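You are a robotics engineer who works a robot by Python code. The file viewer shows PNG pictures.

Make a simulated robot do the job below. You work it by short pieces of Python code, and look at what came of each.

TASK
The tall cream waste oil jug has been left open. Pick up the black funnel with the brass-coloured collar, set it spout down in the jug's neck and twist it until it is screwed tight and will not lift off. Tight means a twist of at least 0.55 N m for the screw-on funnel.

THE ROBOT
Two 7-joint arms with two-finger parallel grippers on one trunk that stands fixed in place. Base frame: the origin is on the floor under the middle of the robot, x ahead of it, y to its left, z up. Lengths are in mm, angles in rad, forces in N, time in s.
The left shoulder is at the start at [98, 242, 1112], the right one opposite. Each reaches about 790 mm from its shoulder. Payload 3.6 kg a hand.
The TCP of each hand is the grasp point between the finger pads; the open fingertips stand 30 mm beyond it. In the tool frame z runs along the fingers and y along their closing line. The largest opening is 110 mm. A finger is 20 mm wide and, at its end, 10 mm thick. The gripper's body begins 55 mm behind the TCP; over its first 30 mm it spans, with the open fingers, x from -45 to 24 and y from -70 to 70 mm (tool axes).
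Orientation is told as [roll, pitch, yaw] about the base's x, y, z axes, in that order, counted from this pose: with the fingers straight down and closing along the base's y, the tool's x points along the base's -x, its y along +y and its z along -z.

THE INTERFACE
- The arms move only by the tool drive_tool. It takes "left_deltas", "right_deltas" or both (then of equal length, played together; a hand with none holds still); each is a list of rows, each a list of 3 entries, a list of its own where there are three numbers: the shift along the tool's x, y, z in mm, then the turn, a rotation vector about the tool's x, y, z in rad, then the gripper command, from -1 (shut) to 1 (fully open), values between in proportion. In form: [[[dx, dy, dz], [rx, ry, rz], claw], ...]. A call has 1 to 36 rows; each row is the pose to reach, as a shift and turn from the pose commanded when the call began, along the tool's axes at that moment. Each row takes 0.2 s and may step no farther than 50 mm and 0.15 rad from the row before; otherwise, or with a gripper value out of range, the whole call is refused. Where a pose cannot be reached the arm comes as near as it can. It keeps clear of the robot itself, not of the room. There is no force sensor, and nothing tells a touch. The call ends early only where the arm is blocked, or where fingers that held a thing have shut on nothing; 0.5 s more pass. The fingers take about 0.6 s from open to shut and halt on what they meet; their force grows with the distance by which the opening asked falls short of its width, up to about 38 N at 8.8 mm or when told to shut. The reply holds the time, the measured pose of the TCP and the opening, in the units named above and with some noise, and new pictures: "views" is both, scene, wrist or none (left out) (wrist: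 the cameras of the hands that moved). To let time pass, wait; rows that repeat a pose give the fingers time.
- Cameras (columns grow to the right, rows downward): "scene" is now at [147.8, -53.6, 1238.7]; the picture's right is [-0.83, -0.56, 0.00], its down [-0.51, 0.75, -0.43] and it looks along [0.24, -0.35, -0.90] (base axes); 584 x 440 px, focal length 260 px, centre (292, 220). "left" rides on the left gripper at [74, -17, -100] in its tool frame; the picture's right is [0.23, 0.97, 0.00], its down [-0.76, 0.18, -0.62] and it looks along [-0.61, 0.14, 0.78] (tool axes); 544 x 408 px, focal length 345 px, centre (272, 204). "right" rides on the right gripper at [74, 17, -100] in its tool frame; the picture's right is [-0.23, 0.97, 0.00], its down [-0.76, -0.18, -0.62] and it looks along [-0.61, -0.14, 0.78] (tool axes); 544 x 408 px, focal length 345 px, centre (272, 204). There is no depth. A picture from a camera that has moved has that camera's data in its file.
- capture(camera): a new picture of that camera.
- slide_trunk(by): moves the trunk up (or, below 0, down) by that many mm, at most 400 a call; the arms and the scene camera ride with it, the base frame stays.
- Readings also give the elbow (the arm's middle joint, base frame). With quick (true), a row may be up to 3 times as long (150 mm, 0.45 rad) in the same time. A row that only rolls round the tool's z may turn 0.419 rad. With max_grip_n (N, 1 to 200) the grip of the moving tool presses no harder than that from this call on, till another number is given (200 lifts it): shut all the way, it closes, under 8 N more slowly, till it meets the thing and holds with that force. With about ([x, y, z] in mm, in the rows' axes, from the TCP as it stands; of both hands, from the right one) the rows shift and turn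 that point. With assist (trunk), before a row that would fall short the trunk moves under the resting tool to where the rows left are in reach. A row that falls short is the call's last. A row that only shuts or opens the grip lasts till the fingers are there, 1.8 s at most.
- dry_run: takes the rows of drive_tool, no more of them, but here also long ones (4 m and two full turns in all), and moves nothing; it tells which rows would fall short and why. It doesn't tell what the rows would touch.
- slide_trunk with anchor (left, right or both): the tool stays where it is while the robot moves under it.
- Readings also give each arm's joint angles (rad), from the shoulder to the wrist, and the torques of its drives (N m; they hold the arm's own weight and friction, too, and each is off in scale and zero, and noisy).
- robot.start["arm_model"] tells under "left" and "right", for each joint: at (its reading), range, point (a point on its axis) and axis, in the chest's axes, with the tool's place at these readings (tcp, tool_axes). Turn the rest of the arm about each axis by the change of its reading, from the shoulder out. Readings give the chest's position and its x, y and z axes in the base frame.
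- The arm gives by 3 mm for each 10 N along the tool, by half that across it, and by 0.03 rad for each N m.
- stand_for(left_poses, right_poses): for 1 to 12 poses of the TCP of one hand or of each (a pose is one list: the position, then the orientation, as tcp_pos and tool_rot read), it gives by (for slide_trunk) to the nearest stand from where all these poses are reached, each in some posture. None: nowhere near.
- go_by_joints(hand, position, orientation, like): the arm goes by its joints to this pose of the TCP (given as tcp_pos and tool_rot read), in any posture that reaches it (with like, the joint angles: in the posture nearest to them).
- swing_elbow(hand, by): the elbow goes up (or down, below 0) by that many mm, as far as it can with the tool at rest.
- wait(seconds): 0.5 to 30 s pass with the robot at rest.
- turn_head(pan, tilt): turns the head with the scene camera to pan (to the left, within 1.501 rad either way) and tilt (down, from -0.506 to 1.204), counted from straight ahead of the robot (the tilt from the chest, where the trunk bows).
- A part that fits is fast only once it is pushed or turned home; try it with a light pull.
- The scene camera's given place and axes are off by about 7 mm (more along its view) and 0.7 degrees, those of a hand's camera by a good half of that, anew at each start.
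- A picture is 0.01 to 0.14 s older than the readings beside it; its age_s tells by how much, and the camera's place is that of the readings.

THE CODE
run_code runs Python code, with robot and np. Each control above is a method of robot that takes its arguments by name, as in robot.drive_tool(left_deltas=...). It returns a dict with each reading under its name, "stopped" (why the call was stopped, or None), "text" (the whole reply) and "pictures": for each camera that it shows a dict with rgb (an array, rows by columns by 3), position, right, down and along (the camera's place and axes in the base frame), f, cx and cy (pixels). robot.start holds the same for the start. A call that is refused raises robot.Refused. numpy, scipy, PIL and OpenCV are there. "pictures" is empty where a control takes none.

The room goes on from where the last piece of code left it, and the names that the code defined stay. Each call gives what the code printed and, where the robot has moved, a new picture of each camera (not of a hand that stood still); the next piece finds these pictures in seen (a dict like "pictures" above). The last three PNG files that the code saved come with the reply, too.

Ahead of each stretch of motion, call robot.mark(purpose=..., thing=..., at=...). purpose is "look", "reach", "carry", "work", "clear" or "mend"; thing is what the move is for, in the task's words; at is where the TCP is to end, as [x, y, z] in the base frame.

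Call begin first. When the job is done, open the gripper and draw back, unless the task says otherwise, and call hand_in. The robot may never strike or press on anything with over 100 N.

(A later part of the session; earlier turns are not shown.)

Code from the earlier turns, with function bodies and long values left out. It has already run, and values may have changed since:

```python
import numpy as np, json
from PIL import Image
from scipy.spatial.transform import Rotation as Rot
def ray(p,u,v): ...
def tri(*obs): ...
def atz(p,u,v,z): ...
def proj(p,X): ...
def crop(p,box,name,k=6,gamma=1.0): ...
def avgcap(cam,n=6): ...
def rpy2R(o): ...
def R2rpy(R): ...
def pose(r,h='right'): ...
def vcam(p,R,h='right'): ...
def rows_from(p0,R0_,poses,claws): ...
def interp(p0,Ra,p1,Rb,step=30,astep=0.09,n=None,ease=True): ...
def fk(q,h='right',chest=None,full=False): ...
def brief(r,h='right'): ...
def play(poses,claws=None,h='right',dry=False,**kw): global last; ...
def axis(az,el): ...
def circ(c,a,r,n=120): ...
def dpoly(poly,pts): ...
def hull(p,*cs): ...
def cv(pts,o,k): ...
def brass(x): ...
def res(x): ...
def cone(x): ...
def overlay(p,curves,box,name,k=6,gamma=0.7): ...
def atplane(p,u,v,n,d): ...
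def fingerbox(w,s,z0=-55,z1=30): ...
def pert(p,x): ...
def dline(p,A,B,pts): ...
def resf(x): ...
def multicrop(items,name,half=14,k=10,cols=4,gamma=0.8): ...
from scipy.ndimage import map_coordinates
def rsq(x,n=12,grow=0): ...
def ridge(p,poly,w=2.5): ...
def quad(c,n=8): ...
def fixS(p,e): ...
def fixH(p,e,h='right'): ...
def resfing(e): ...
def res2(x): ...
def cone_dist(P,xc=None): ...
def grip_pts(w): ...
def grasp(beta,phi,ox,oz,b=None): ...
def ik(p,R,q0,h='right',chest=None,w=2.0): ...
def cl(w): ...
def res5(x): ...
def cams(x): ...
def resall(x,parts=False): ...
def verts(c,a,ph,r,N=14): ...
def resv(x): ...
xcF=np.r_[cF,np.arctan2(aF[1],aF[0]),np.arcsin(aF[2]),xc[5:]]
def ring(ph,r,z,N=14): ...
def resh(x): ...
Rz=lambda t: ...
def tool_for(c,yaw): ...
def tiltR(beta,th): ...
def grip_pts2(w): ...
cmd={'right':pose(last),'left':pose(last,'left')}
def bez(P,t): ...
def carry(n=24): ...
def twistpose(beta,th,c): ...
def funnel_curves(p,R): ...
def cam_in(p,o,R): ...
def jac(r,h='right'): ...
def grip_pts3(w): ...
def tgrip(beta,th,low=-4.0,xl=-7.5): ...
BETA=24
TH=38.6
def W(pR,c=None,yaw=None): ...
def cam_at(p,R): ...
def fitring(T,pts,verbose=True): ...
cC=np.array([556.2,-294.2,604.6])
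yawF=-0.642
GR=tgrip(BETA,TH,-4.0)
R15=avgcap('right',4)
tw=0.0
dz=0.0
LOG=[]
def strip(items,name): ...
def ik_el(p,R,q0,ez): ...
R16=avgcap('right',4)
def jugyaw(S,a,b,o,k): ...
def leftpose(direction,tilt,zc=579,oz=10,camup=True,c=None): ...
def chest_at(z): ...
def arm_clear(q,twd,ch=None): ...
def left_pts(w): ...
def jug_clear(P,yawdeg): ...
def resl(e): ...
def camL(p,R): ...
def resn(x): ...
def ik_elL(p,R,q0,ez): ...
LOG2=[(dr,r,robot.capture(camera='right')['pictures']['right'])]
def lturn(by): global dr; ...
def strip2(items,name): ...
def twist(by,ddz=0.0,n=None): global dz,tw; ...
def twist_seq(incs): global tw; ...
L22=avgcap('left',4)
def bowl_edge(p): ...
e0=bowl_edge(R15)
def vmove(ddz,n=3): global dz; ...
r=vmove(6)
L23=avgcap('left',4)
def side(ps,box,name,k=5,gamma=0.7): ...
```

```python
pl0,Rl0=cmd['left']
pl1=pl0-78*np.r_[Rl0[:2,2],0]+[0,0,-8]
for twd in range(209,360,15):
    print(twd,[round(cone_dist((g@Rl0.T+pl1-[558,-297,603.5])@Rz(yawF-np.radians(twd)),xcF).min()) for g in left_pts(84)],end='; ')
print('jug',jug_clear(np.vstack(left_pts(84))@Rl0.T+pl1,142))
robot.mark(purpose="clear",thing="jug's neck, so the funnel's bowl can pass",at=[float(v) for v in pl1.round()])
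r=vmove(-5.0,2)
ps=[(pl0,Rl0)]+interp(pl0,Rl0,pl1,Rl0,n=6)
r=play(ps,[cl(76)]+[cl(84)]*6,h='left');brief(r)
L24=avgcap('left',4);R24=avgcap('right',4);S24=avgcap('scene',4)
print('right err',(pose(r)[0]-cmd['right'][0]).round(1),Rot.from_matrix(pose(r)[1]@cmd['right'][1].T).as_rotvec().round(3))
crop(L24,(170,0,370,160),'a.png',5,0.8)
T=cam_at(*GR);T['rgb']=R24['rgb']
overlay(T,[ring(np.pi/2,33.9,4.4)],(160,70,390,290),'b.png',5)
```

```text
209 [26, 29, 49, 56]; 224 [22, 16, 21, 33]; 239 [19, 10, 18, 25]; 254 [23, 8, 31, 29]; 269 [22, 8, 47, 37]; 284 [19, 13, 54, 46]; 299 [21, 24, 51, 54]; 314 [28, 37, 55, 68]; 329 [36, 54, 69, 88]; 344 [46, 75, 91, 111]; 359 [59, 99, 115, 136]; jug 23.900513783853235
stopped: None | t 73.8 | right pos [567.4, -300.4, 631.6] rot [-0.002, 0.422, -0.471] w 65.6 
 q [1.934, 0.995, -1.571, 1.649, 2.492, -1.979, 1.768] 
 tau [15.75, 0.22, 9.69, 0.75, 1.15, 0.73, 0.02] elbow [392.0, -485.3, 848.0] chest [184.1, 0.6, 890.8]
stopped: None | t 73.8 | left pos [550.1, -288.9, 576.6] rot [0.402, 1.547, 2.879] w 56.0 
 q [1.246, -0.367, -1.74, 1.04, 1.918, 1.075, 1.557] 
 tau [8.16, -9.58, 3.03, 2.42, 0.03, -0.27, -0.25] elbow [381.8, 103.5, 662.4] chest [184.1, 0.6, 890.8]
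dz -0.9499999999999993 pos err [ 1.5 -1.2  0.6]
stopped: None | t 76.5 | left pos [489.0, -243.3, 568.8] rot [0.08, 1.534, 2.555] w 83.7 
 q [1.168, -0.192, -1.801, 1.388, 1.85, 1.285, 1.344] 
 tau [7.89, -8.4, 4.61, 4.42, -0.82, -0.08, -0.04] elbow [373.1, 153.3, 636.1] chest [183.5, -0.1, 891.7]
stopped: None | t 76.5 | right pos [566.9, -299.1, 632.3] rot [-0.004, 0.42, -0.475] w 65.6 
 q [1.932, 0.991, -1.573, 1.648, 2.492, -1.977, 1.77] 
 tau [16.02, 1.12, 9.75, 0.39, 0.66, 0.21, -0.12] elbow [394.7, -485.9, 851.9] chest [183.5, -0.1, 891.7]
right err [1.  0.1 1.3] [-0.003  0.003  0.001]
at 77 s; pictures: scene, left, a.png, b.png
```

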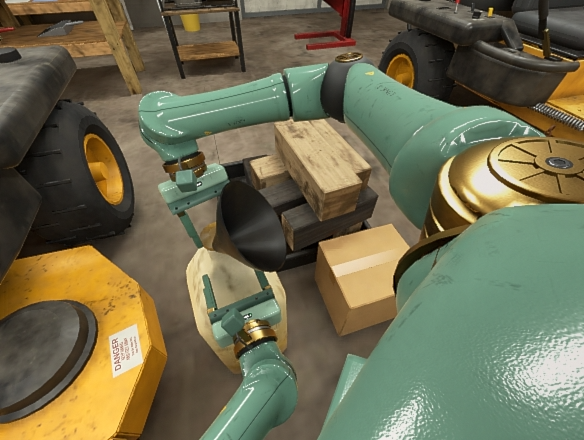

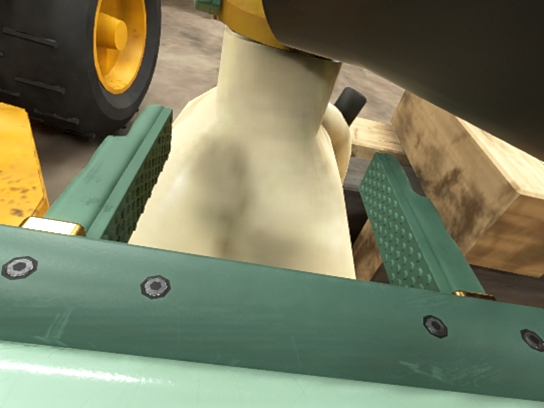

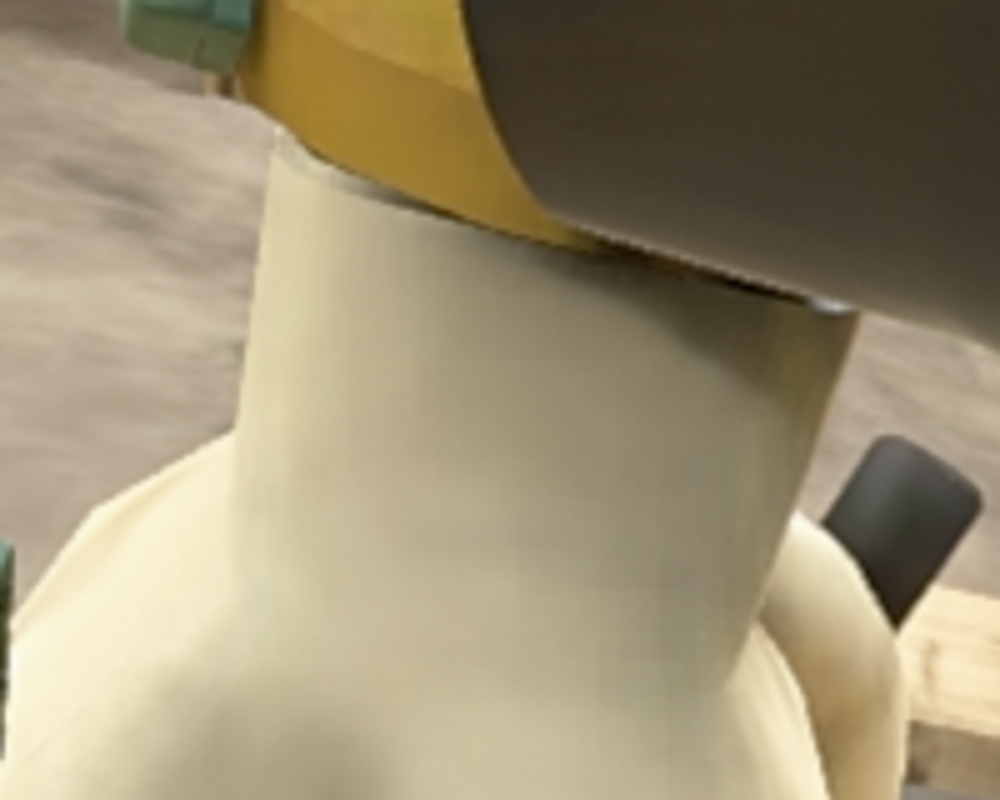

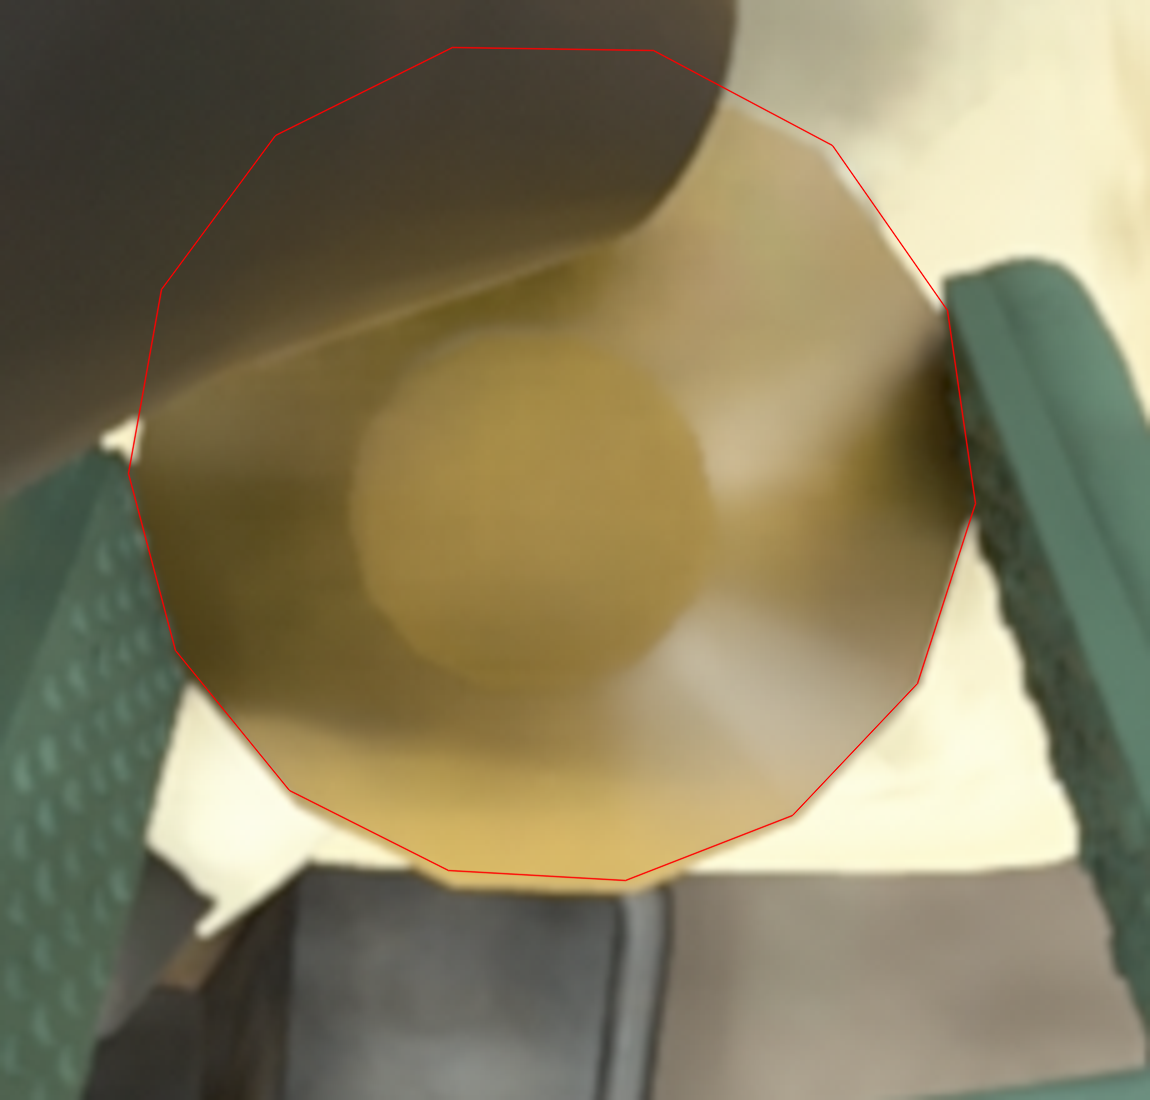

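```python
def twist_seq(incs,ddz=0.0):
    global tw,dz
    dz+=ddz
    ps=[W(GR,cC+[0,0,dz],yawF-np.radians(tw+a)) for a in np.cumsum(incs)]
    r=play(ps,views='both');tw+=float(np.sum(incs))
    pm,Rm=pose(r);err=Rot.from_matrix(Rm@ps[-1][1].T).as_rotvec();el=Rot.from_matrix(pose(r,'left')[1]@cmd['left'][1].T).as_rotvec()
    print(f'  >> twist {tw} pos err',(pm-ps[-1][0]).round(1),'rot err',err.round(3),'left rot err',el.round(3),'left tau',r['left_joint torques'],r['left_width'])
    r['pictures']['left']=robot.capture(camera='left')['pictures']['left']
    LOG2.append((tw,r,r['pictures']['right']));return r
play([W(GR,cC+[0,0,dz],yawF-np.radians(t)) for t in np.arange(220,421,10)],dry=True)
robot.mark(purpose="work",thing="twist the funnel tight in the jug's neck",at=[float(v) for v in W(GR,yaw=yawF-np.radians(234))[0].round()])
r=twist_seq([0.5,3,5,5,5,3.5,2,1],-4.0)
side([L24,r['pictures']['left']],(130,0,400,280),'a.png',2,1)
side([S24,r['pictures']['scene']],(160,170,310,390),'b.png',4,1)
```

```text
right hand would fall short: row 10, 11, 12, 13, 14, 15, 16, 17, 18 (row 10: joint 3, 7 at its end (1 is at the shoulder); short by 3.0 mm and 0.122 rad; another posture of the arm reaches the last pose; with assist the robot looks for a place from which the rows are in reach)
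stopped: None | t 78.3 | right pos [565.8, -303.9, 631.9] rot [-0.003, 0.42, -0.905] w 65.6 
 q [1.909, 1.101, -1.557, 1.716, 2.423, -1.754, 2.012] 
 tau [9.07, 1.65, 5.38, 0.79, 0.06, -0.12, -0.08] elbow [364.3, -506.7, 848.1] chest [183.0, 0.3, 891.9]
  >> twist 234.0 pos err [ 2.9 -1.1  4.9] rot err [-0.001  0.003  0.007] left rot err [-0.002  0.003 -0.   ] left tau [8.38, -9.18, 4.73, 4.54, -0.81, -0.16, -0.05] 83.7
at 78 s; pictures: scene, right, a.png, b.png
```

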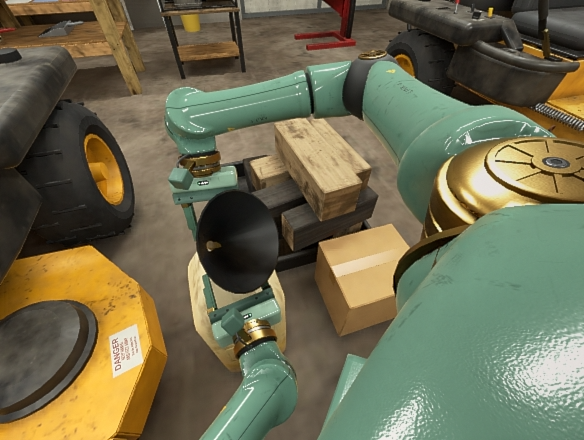

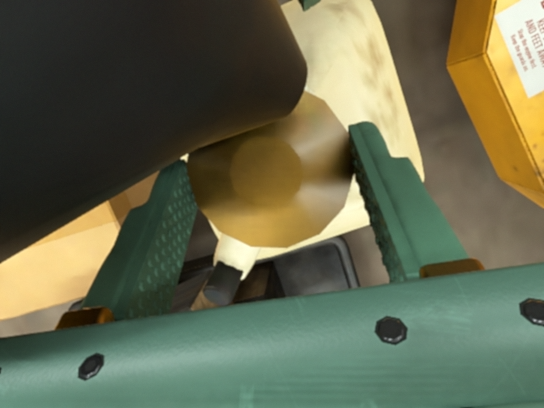

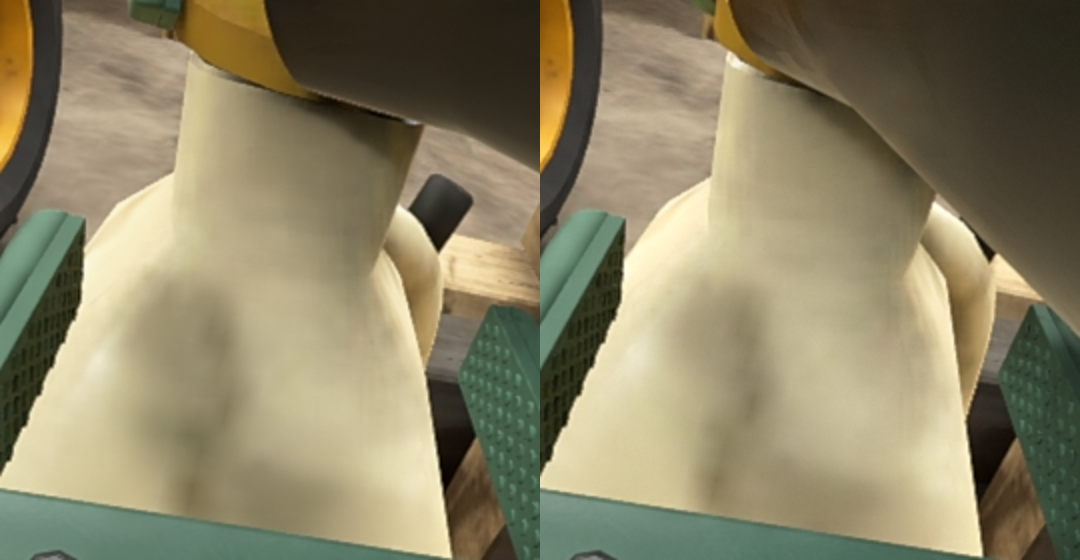

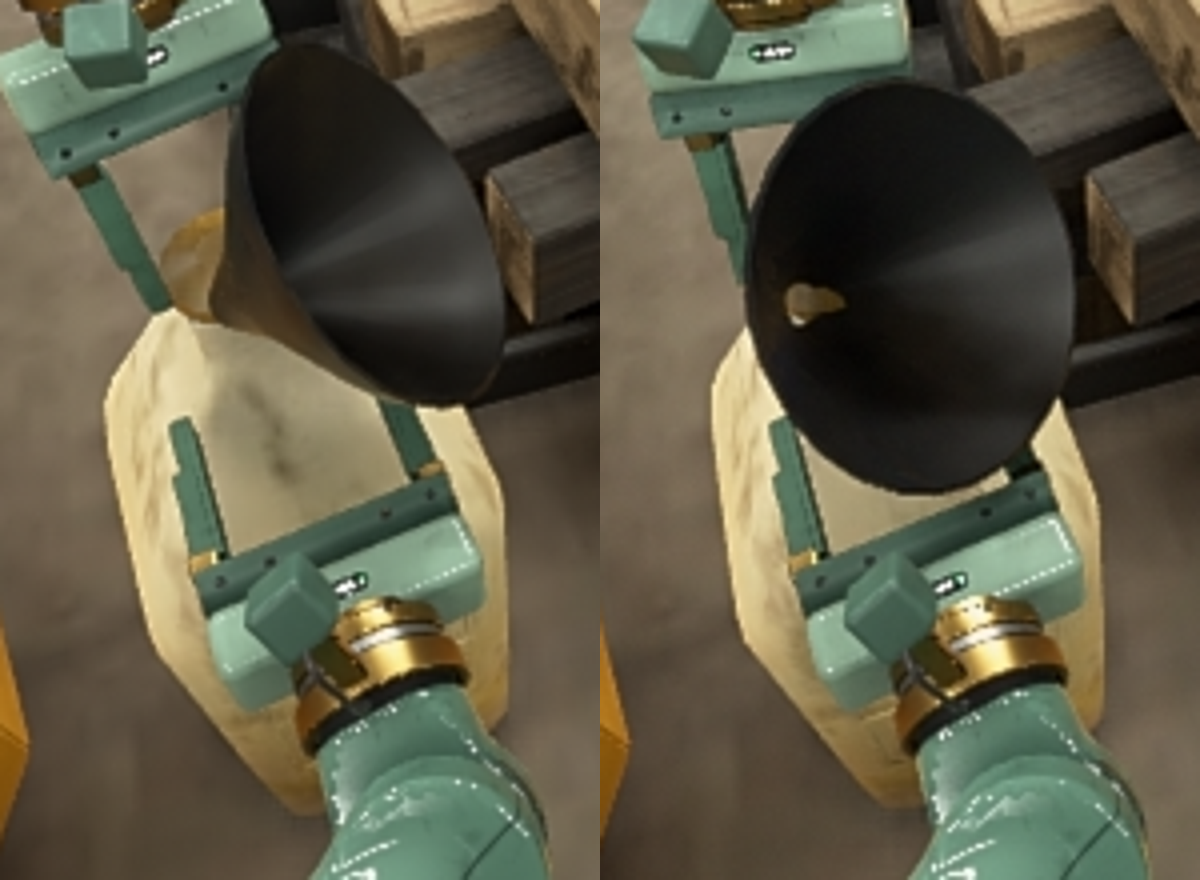

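```python
robot.mark(purpose="work",thing="twist the funnel tight in the jug's neck",at=[float(v) for v in W(GR,yaw=yawF-np.radians(264))[0].round()])
r=twist_seq([3,5,6,6,5,3,1.4,0.6],-1.0)
side([L24,r['pictures']['left']],(130,0,400,280),'a.png',2,1)
side([S24,r['pictures']['scene']],(160,170,310,390),'b.png',4,1)
```

```text
stopped: None | t 80.1 | right pos [558.9, -305.8, 631.6] rot [-0.001, 0.42, -1.417] w 65.4 
 q [1.876, 1.243, -1.546, 1.869, 2.26, -1.463, 2.374] 
 tau [8.15, 1.97, 5.62, -0.1, 0.03, 0.45, 0.26] elbow [322.6, -530.5, 852.9] chest [183.7, 0.7, 891.9]
  >> twist 264.0 pos err [ 1.2 -0.8  5.6] rot err [0.001 0.001 0.018] left rot err [-0.002  0.002 -0.003] left tau [8.42, -9.06, 4.5, 4.05, -0.84, -0.19, -0.04] 83.7
at 80 s; pictures: scene, right, a.png, b.png
```

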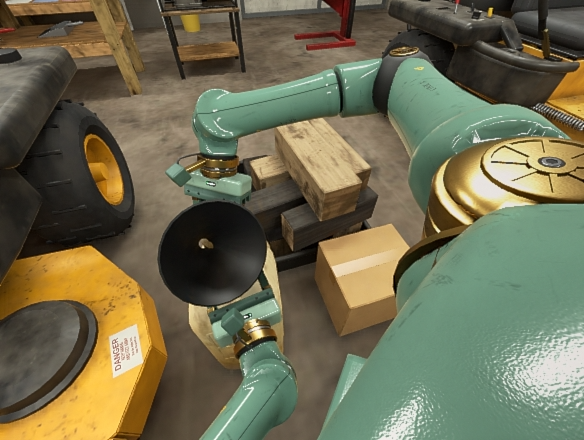

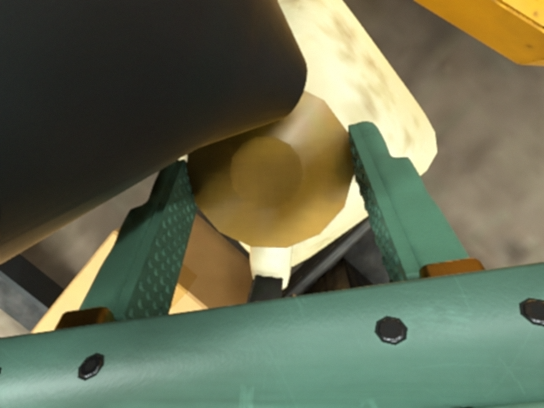

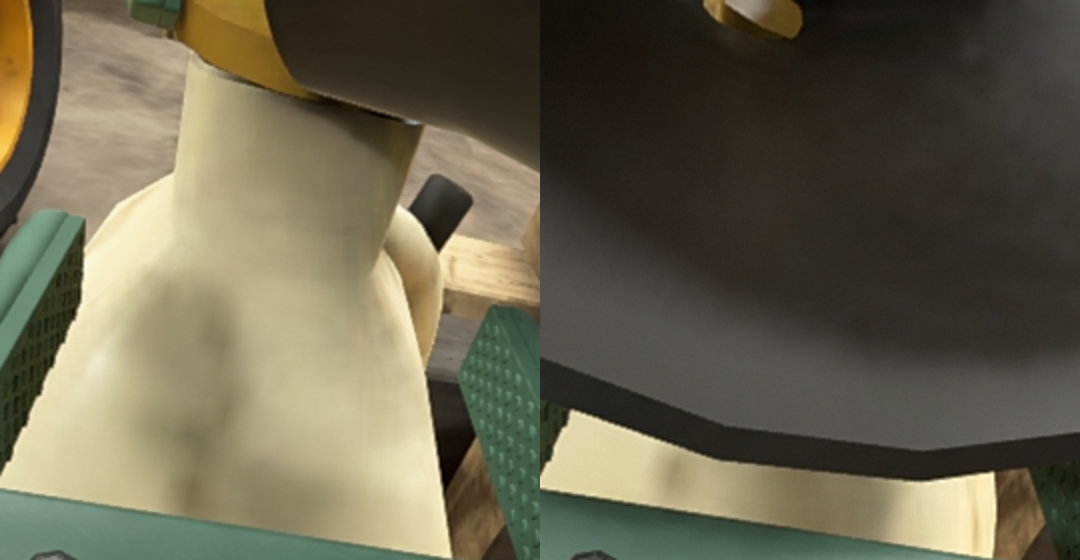

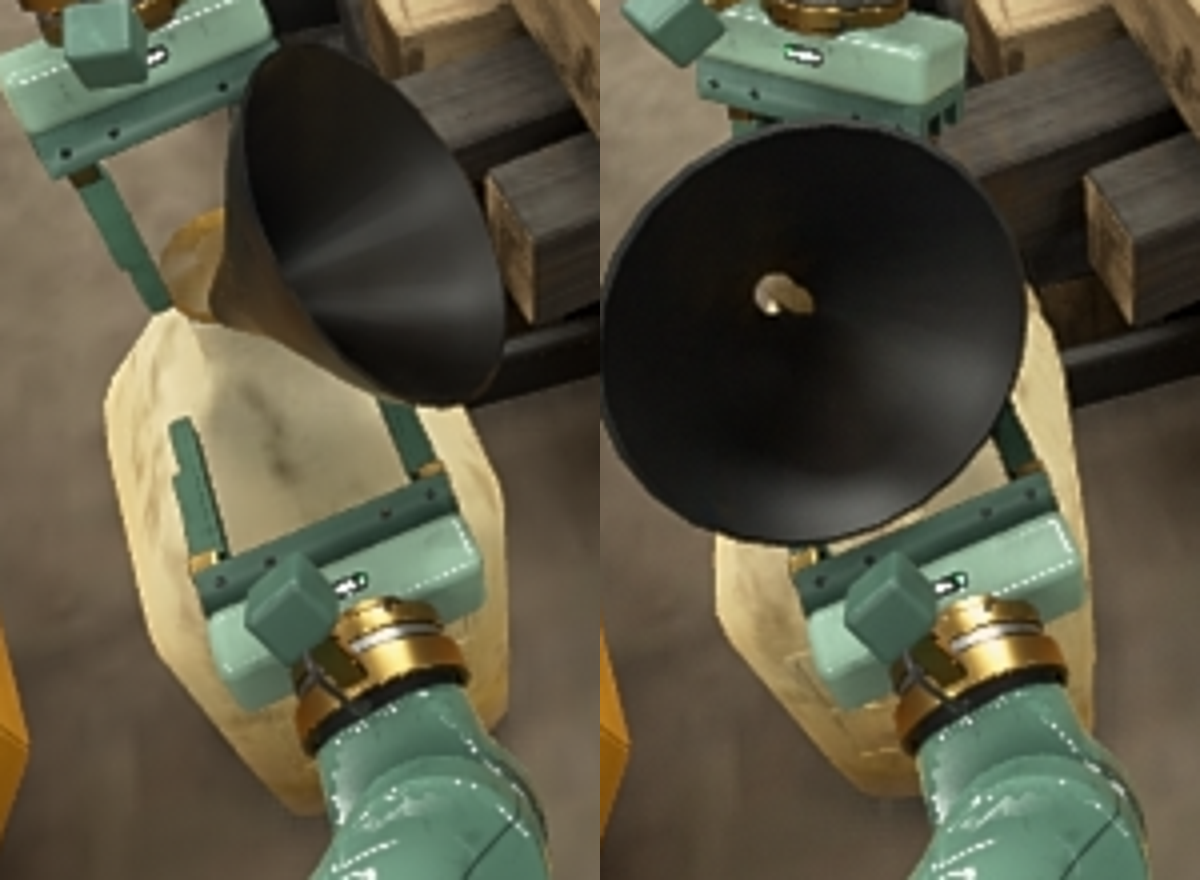

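```python
TG=cam_at(*GR)
def edge_angle(p,a,b,w=6):
    g=p['rgb'].astype(float)[...,:2].mean(2);a=np.array(a,float);b=np.array(b,float);d=(b-a)/np.linalg.norm(b-a);n=np.array([-d[1],d[0]]);ts=np.linspace(-w,w,61);P=[]
    for t in np.linspace(0,1,15):
        Q=a+(b-a)*t+ts[:,None]*n;v=map_coordinates(g,[Q[:,1]-.5,Q[:,0]-.5],order=3);i=np.abs(np.gradient(v)).argmax();P.append(atz(TG,*Q[i],-180)[:2])
    P=np.array(P);u=np.linalg.svd(P-P.mean(0))[2];return round(np.degrees(np.arctan2(u[0,1],u[0,0]))%90,1),round(abs(P.mean(0)@u[1]),1)
R25=LOG2[-2][2];R26=avgcap('right',4)
print('tw0',edge_angle(R15,(300,8),(400,42)))
print('tw96',edge_angle(LOG[3][1]['pictures']['right'],(300,7),(395,37)))
print('tw192',edge_angle(R16,(345,10),(420,103)))
print('tw209',edge_angle(R24,(305,244),(355,244)))
print('tw234',edge_angle(R25,(385,25),(418,140)))
print('tw264',edge_angle(R26,(352,12),(425,115)))
print((bowl_edge(R25)-e0).round(1),(bowl_edge(R26)-e0).round(1))
crop(LOG2[0][1]['pictures']['left'],(170,120,300,200),'a.png',9,0.8)
```

```text
tw0 (np.float64(9.9), np.float64(103.1))
tw96 (np.float64(10.1), np.float64(103.4))
tw192 (np.float64(70.9), np.float64(103.1))
tw209 (np.float64(28.9), np.float64(105.6))
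tw234 (np.float64(48.8), np.float64(104.3))
tw264 (np.float64(66.7), np.float64(103.5))
[-3.2 -2.9 -2.6 -2.5 -2.2] [-3.3 -3.2 -2.8 -2.6 -2.3]
at 80 s; pictures: a.png
```

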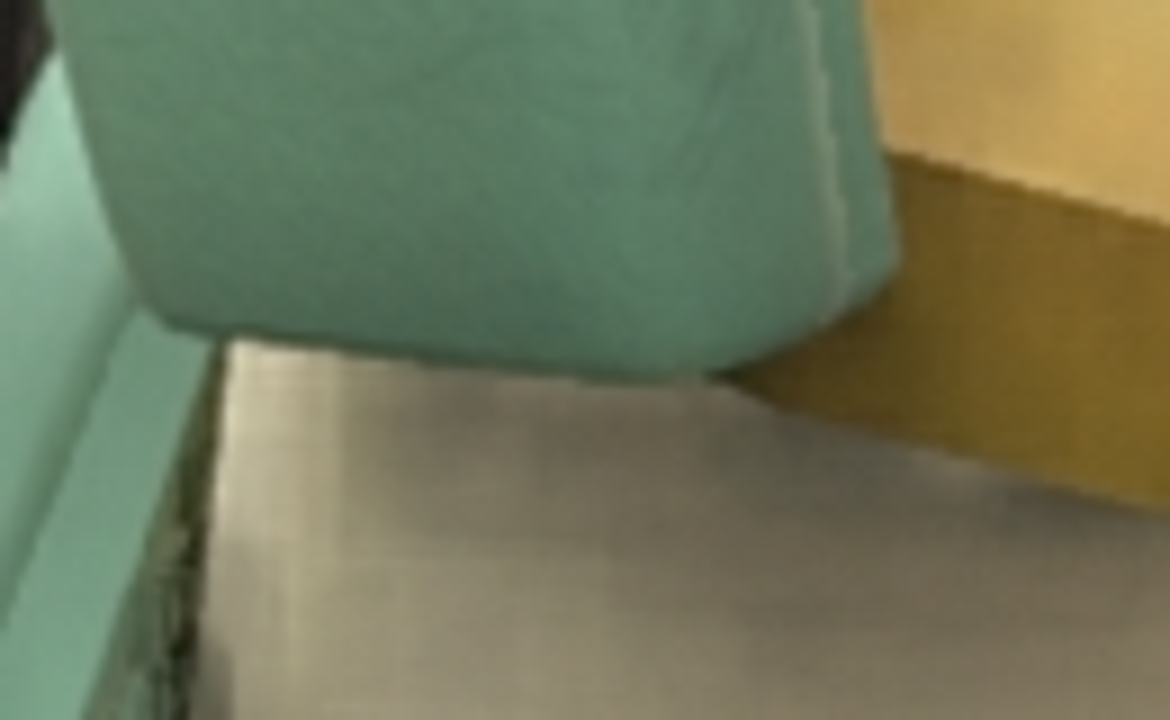

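```python
robot.mark(purpose="mend",thing="turn the jug back by the funnel's collar",at=[float(v) for v in W(GR,yaw=yawF-np.radians(226))[0].round()])
r=twist_seq([0,-0.5,-3,-6,-7,-7,-7,-5,-2.5],7.2)
R27=avgcap('right',4);S27=avgcap('scene',4)
print('rel',edge_angle(R27,(352,12),(425,115),w=10))
side([S24,S27],(160,170,310,390),'b.png',4,1)
```

```text
stopped: None | t 82.4 | right pos [564.7, -303.2, 631.8] rot [0.001, 0.419, -0.767] w 65.5 
 q [1.892, 1.07, -1.527, 1.695, 2.447, -1.843, 1.943] 
 tau [17.05, 1.33, 11.02, 0.53, 1.07, 0.39, -0.1] elbow [373.6, -503.3, 848.2] chest [183.8, -1.9, 892.1]
  >> twist 226.0 pos err [ 0.7 -1.4 -1.4] rot err [ 0.001 -0.001  0.004] left rot err [-0.002  0.003 -0.003] left tau [8.46, -8.43, 4.49, 4.98, -0.76, -0.12, 0.0] 83.7
rel (np.float64(64.7), np.float64(103.5))
at 82 s; pictures: scene, right, b.png
```

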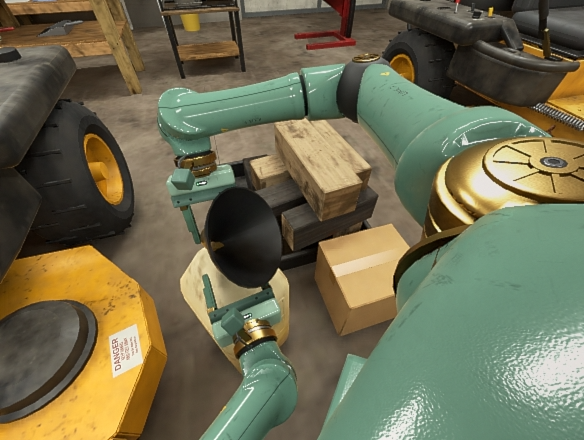

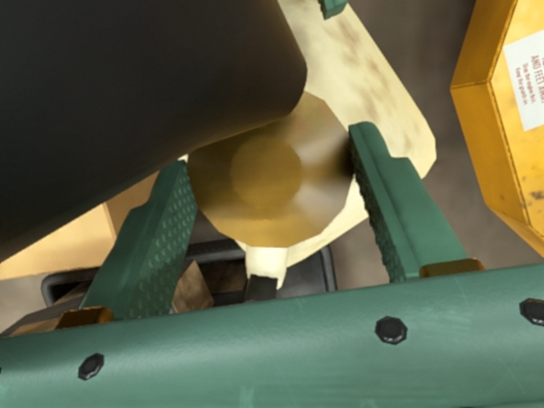

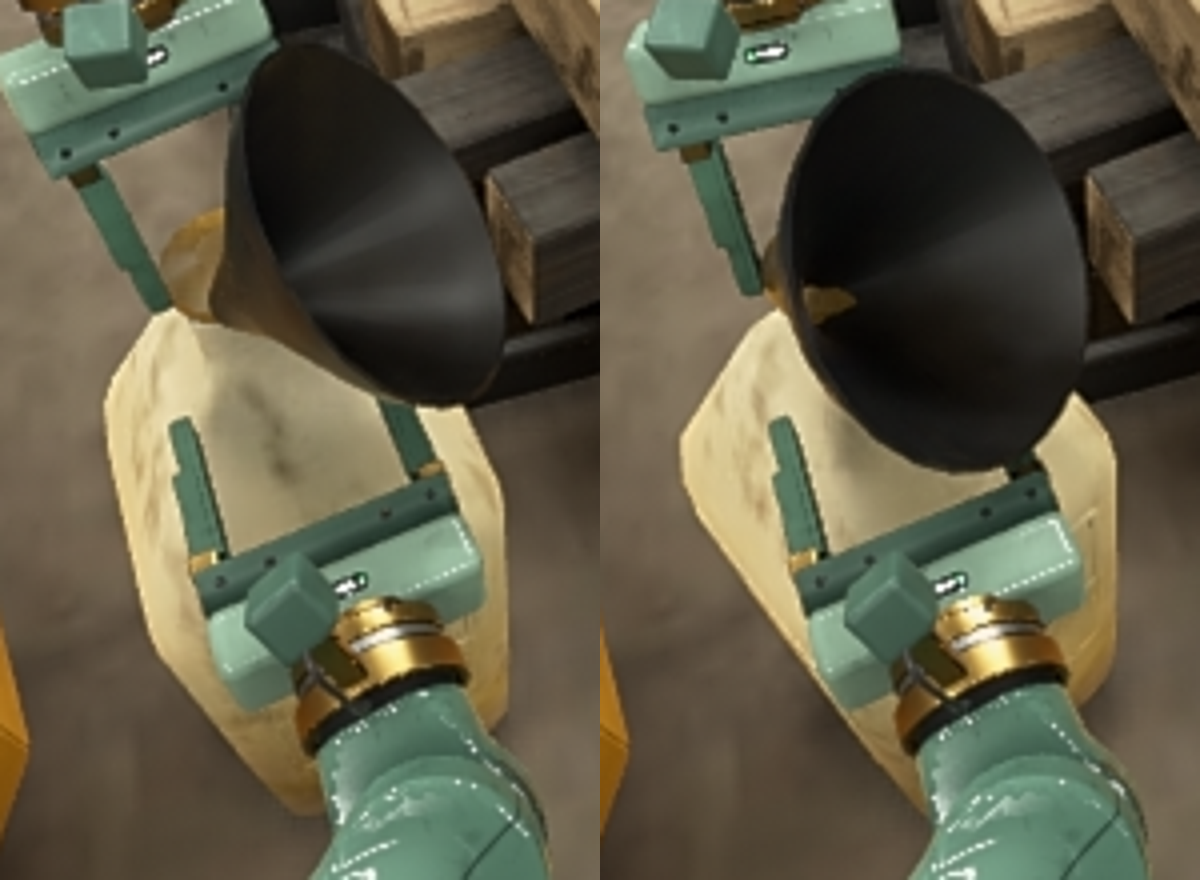

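```python
robot.mark(purpose="mend",thing="higher grip on the funnel's collar",at=[float(v) for v in cmd['right'][0].round()])
GR2=tgrip(BETA,TH,-2.2,-6.0)
cC2=cC+[0,-0.8,dz-1.8];yawF2=yawF+np.radians(0.7)
P2=W(GR2,cC2,yawF2-np.radians(tw))
r=play([cmd['right'],P2],[cl(72),cl(72)]);print((pose(r)[0]-P2[0]).round(1),Rot.from_matrix(pose(r)[1]@P2[1].T).as_rotvec().round(3))
R28=avgcap('right',4);T=cam_at(*GR2);T['rgb']=R28['rgb']
overlay(T,[ring(np.pi/2,33.9,4.4)],(160,70,390,290),'a.png',5);crop(R28,(160,70,390,290),'b.png',5,0.7)
```

```text
stopped: None | t 83.2 | right pos [564.1, -302.1, 634.7] rot [0.0, 0.421, -0.758] w 72.5 
 q [1.897, 1.07, -1.525, 1.698, 2.456, -1.852, 1.944] 
 tau [12.55, 0.96, 7.48, 0.21, 0.3, 0.02, -0.1] elbow [371.9, -501.4, 848.3] chest [183.8, -0.2, 892.0]
[ 1.1 -0.6  1.5] [0.001 0.002 0.001]
at 83 s; pictures: scene, right, a.png, b.png
```

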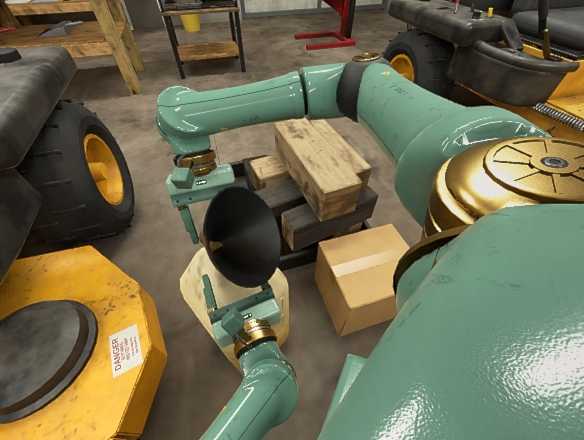

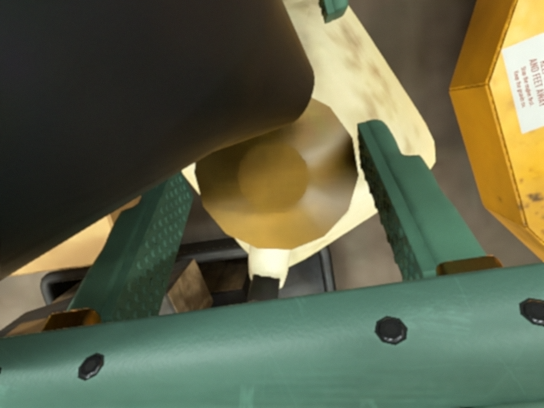

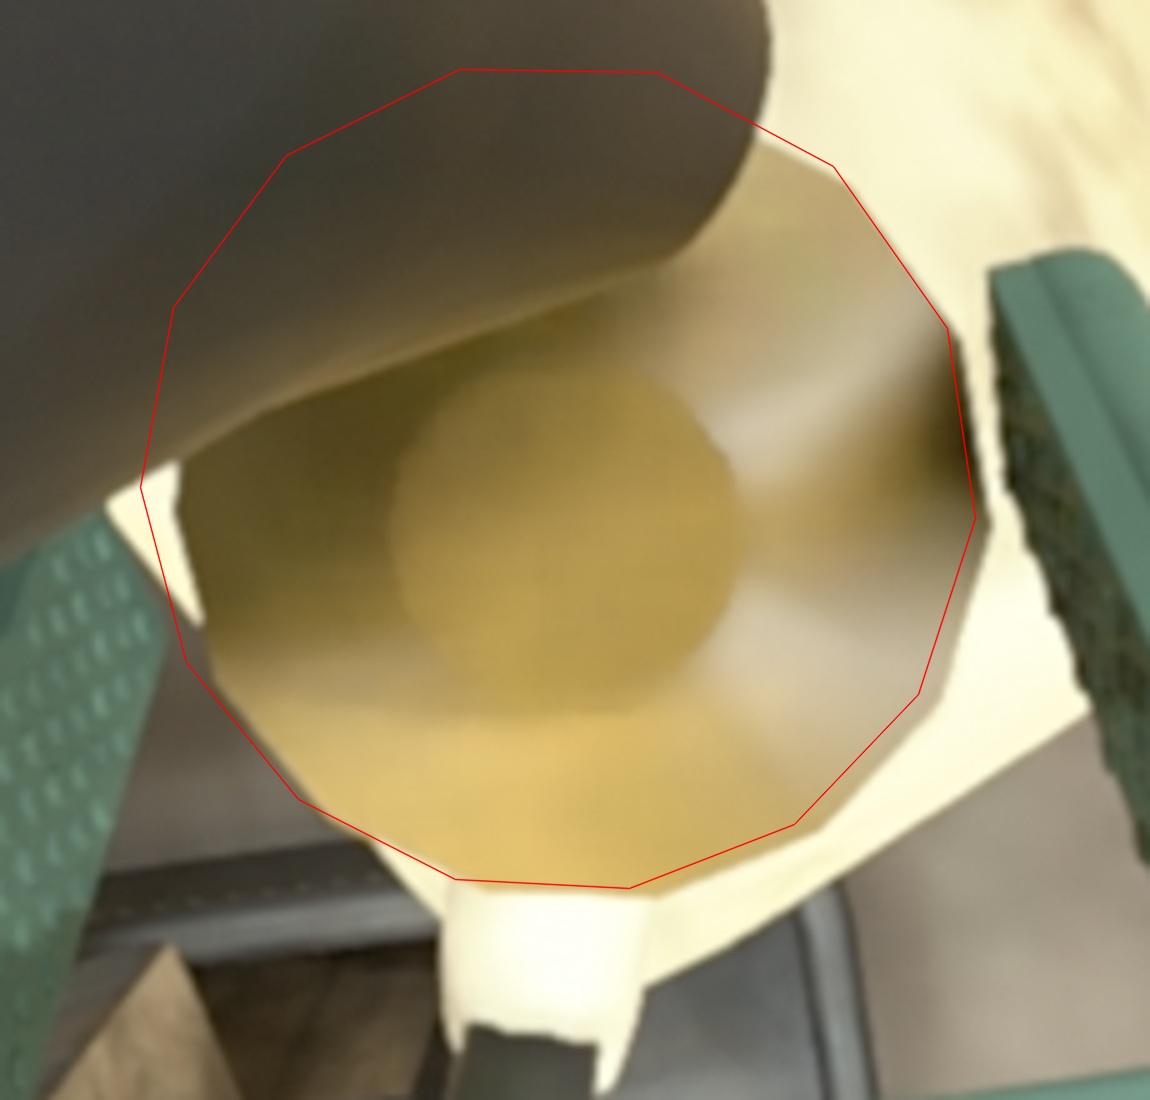

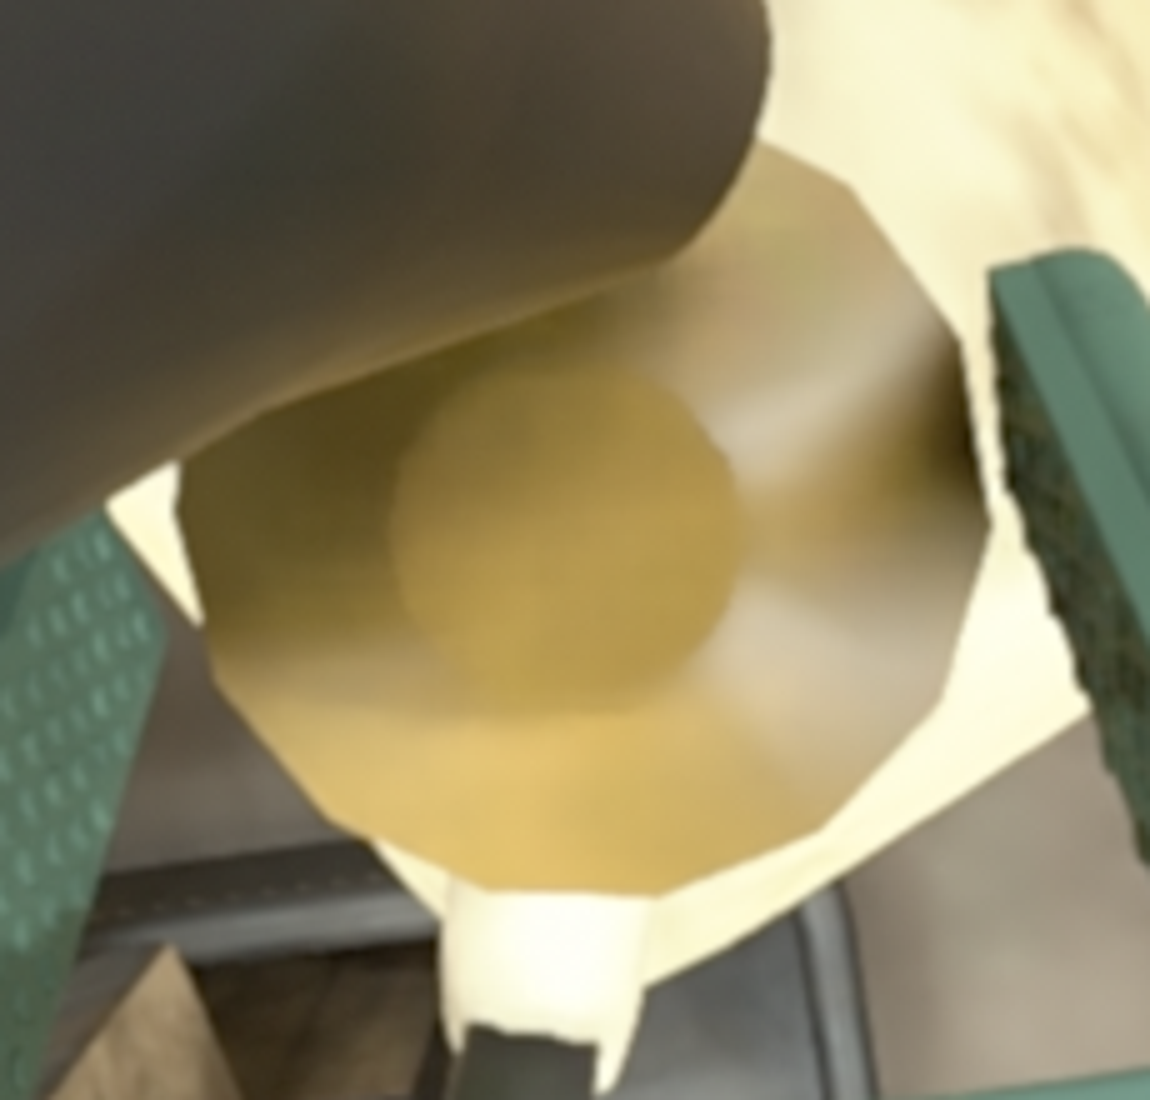

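```python
d=fitring(T,cv([(173,508),(215,682),(328,818),(485,892),(657,898),(820,832),(940,705),(993,526),(962,342),(848,185)],(160,70),5))
Z=Rz(yawF2-np.radians(tw));cC=cC2+Z@d[:3];yawF=yawF2+d[3];GR=GR2;dz=0.0;TG=cam_at(*GR);print(cC,yawF)
P2=W(GR,cC,yawF-np.radians(tw))
r=play([P2]*3,[cl(72),cl(67),-1]);print((pose(r)[0]-P2[0]).round(1),Rot.from_matrix(pose(r)[1]@P2[1].T).as_rotvec().round(3))
R29=avgcap('right',4);T=cam_at(*GR2);T['rgb']=R29['rgb']
overlay(T,[ring(np.pi/2,33.9,4.4)],(160,70,390,290),'a.png',4);print('rel',edge_angle(R29,(352,12),(425,115),w=10))
if abs(r['right_width']-65.5)<1:
    robot.mark(purpose="work",thing="twist the funnel tight in the jug's neck",at=[float(v) for v in W(GR,yaw=yawF-np.radians(tw+15))[0].round()])
    r=twist_seq([0,1,3,4,3.5,2,1,0.5],-6.0)
    R30=avgcap('right',4)
    side([R29,R30],(150,0,450,310),'b.png',2,1)
```

```text
[-0.697 -2.361 -1.779  0.017] 0.23
[ 558.634592   -295.36519514  602.27139215] -0.613036732717994
stopped: None | t 84.5 | right pos [565.7, -302.9, 632.4] rot [0.002, 0.425, -0.739] w 65.8 
 q [1.894, 1.059, -1.525, 1.681, 2.459, -1.862, 1.925] 
 tau [12.54, 2.56, 7.27, 0.25, 0.24, -0.2, -0.1] elbow [375.2, -497.3, 846.3] chest [183.8, -0.1, 891.9]
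[ 0.1 -1.2  1. ] [0.005 0.003 0.002]
rel (np.float64(63.1), np.float64(103.1))
stopped: None | t 86.3 | right pos [563.9, -303.4, 633.7] rot [-0.001, 0.426, -0.978] w 65.8 
 q [1.876, 1.119, -1.515, 1.728, 2.409, -1.731, 2.066] 
 tau [7.6, 1.48, 3.57, -1.59, -0.76, 0.47, 0.48] elbow [358.9, -510.3, 847.4] chest [182.8, -0.0, 893.4]
  >> twist 241.0 pos err [ 0.2 -0.1  8.3] rot err [0.005 0.005 0.026] left rot err [-0.002  0.003 -0.001] left tau [8.31, -8.55, 4.53, 4.68, -0.85, -0.08, -0.05] 83.7
at 86 s; pictures: scene, right, a.png, b.png
```

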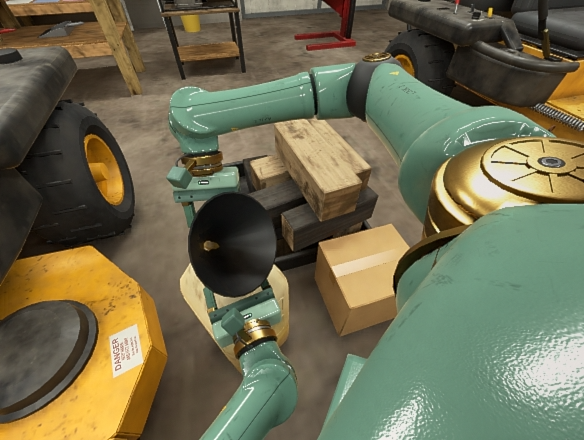

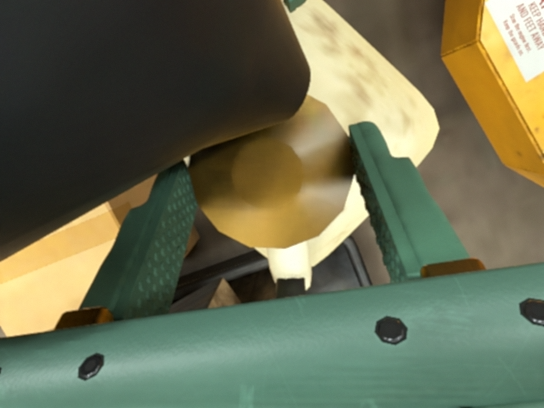

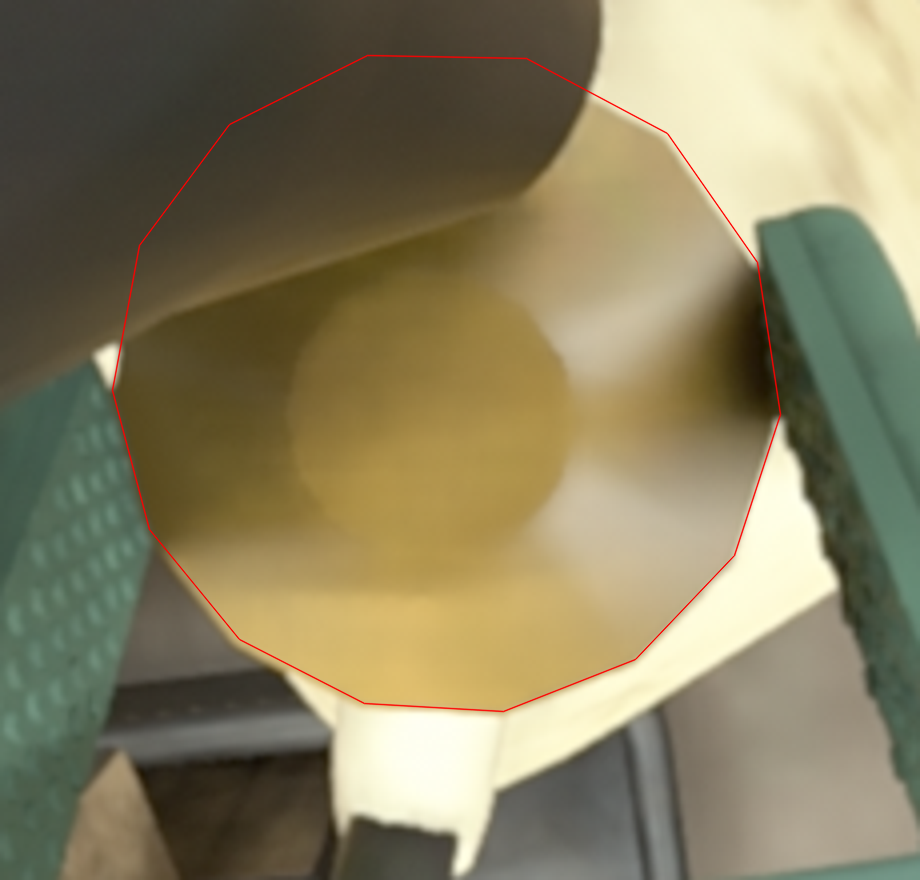

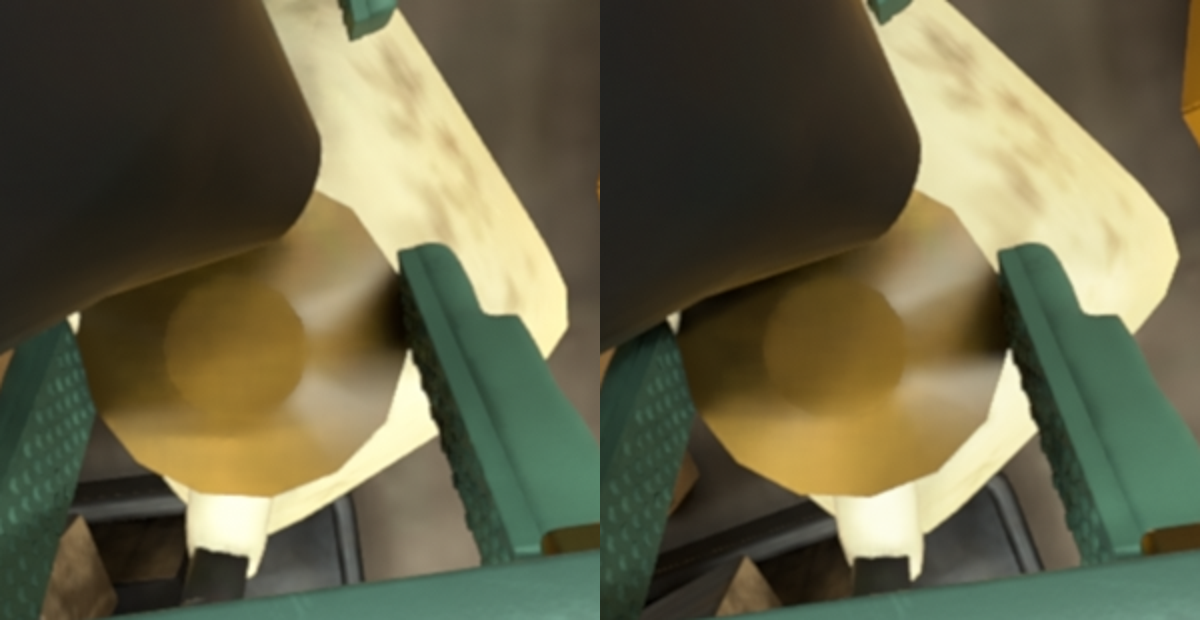

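```python
print('rel',edge_angle(R30,(335,12),(420,92),w=8))
robot.mark(purpose="work",thing="twist the funnel tight in the jug's neck",at=[float(v) for v in W(GR,yaw=yawF-np.radians(tw+12))[0].round()])
r=twist_seq([1,3,3.5,2.5,1.2,0.5,0.3],-0.8)
R31=avgcap('right',4)
side([R30,R31],(150,0,450,310),'b.png',2,1)
```

```text
rel (np.float64(76.5), np.float64(102.8))
stopped: None | t 87.8 | right pos [562.9, -305.1, 631.3] rot [-0.006, 0.421, -1.184] w 65.4 
 q [1.864, 1.171, -1.511, 1.784, 2.349, -1.62, 2.21] 
 tau [6.54, 2.76, 4.06, -0.84, -0.73, 0.6, 0.63] elbow [342.6, -518.6, 848.3] chest [182.9, -0.0, 893.4]
  >> twist 253.0 pos err [ 1.  -0.9  6.7] rot err [-0.     0.006  0.032] left rot err [-0.002  0.002 -0.005] left tau [8.41, -8.91, 4.99, 4.53, -0.9, -0.12, -0.09] 83.7
at 88 s; pictures: scene, right, b.png
```

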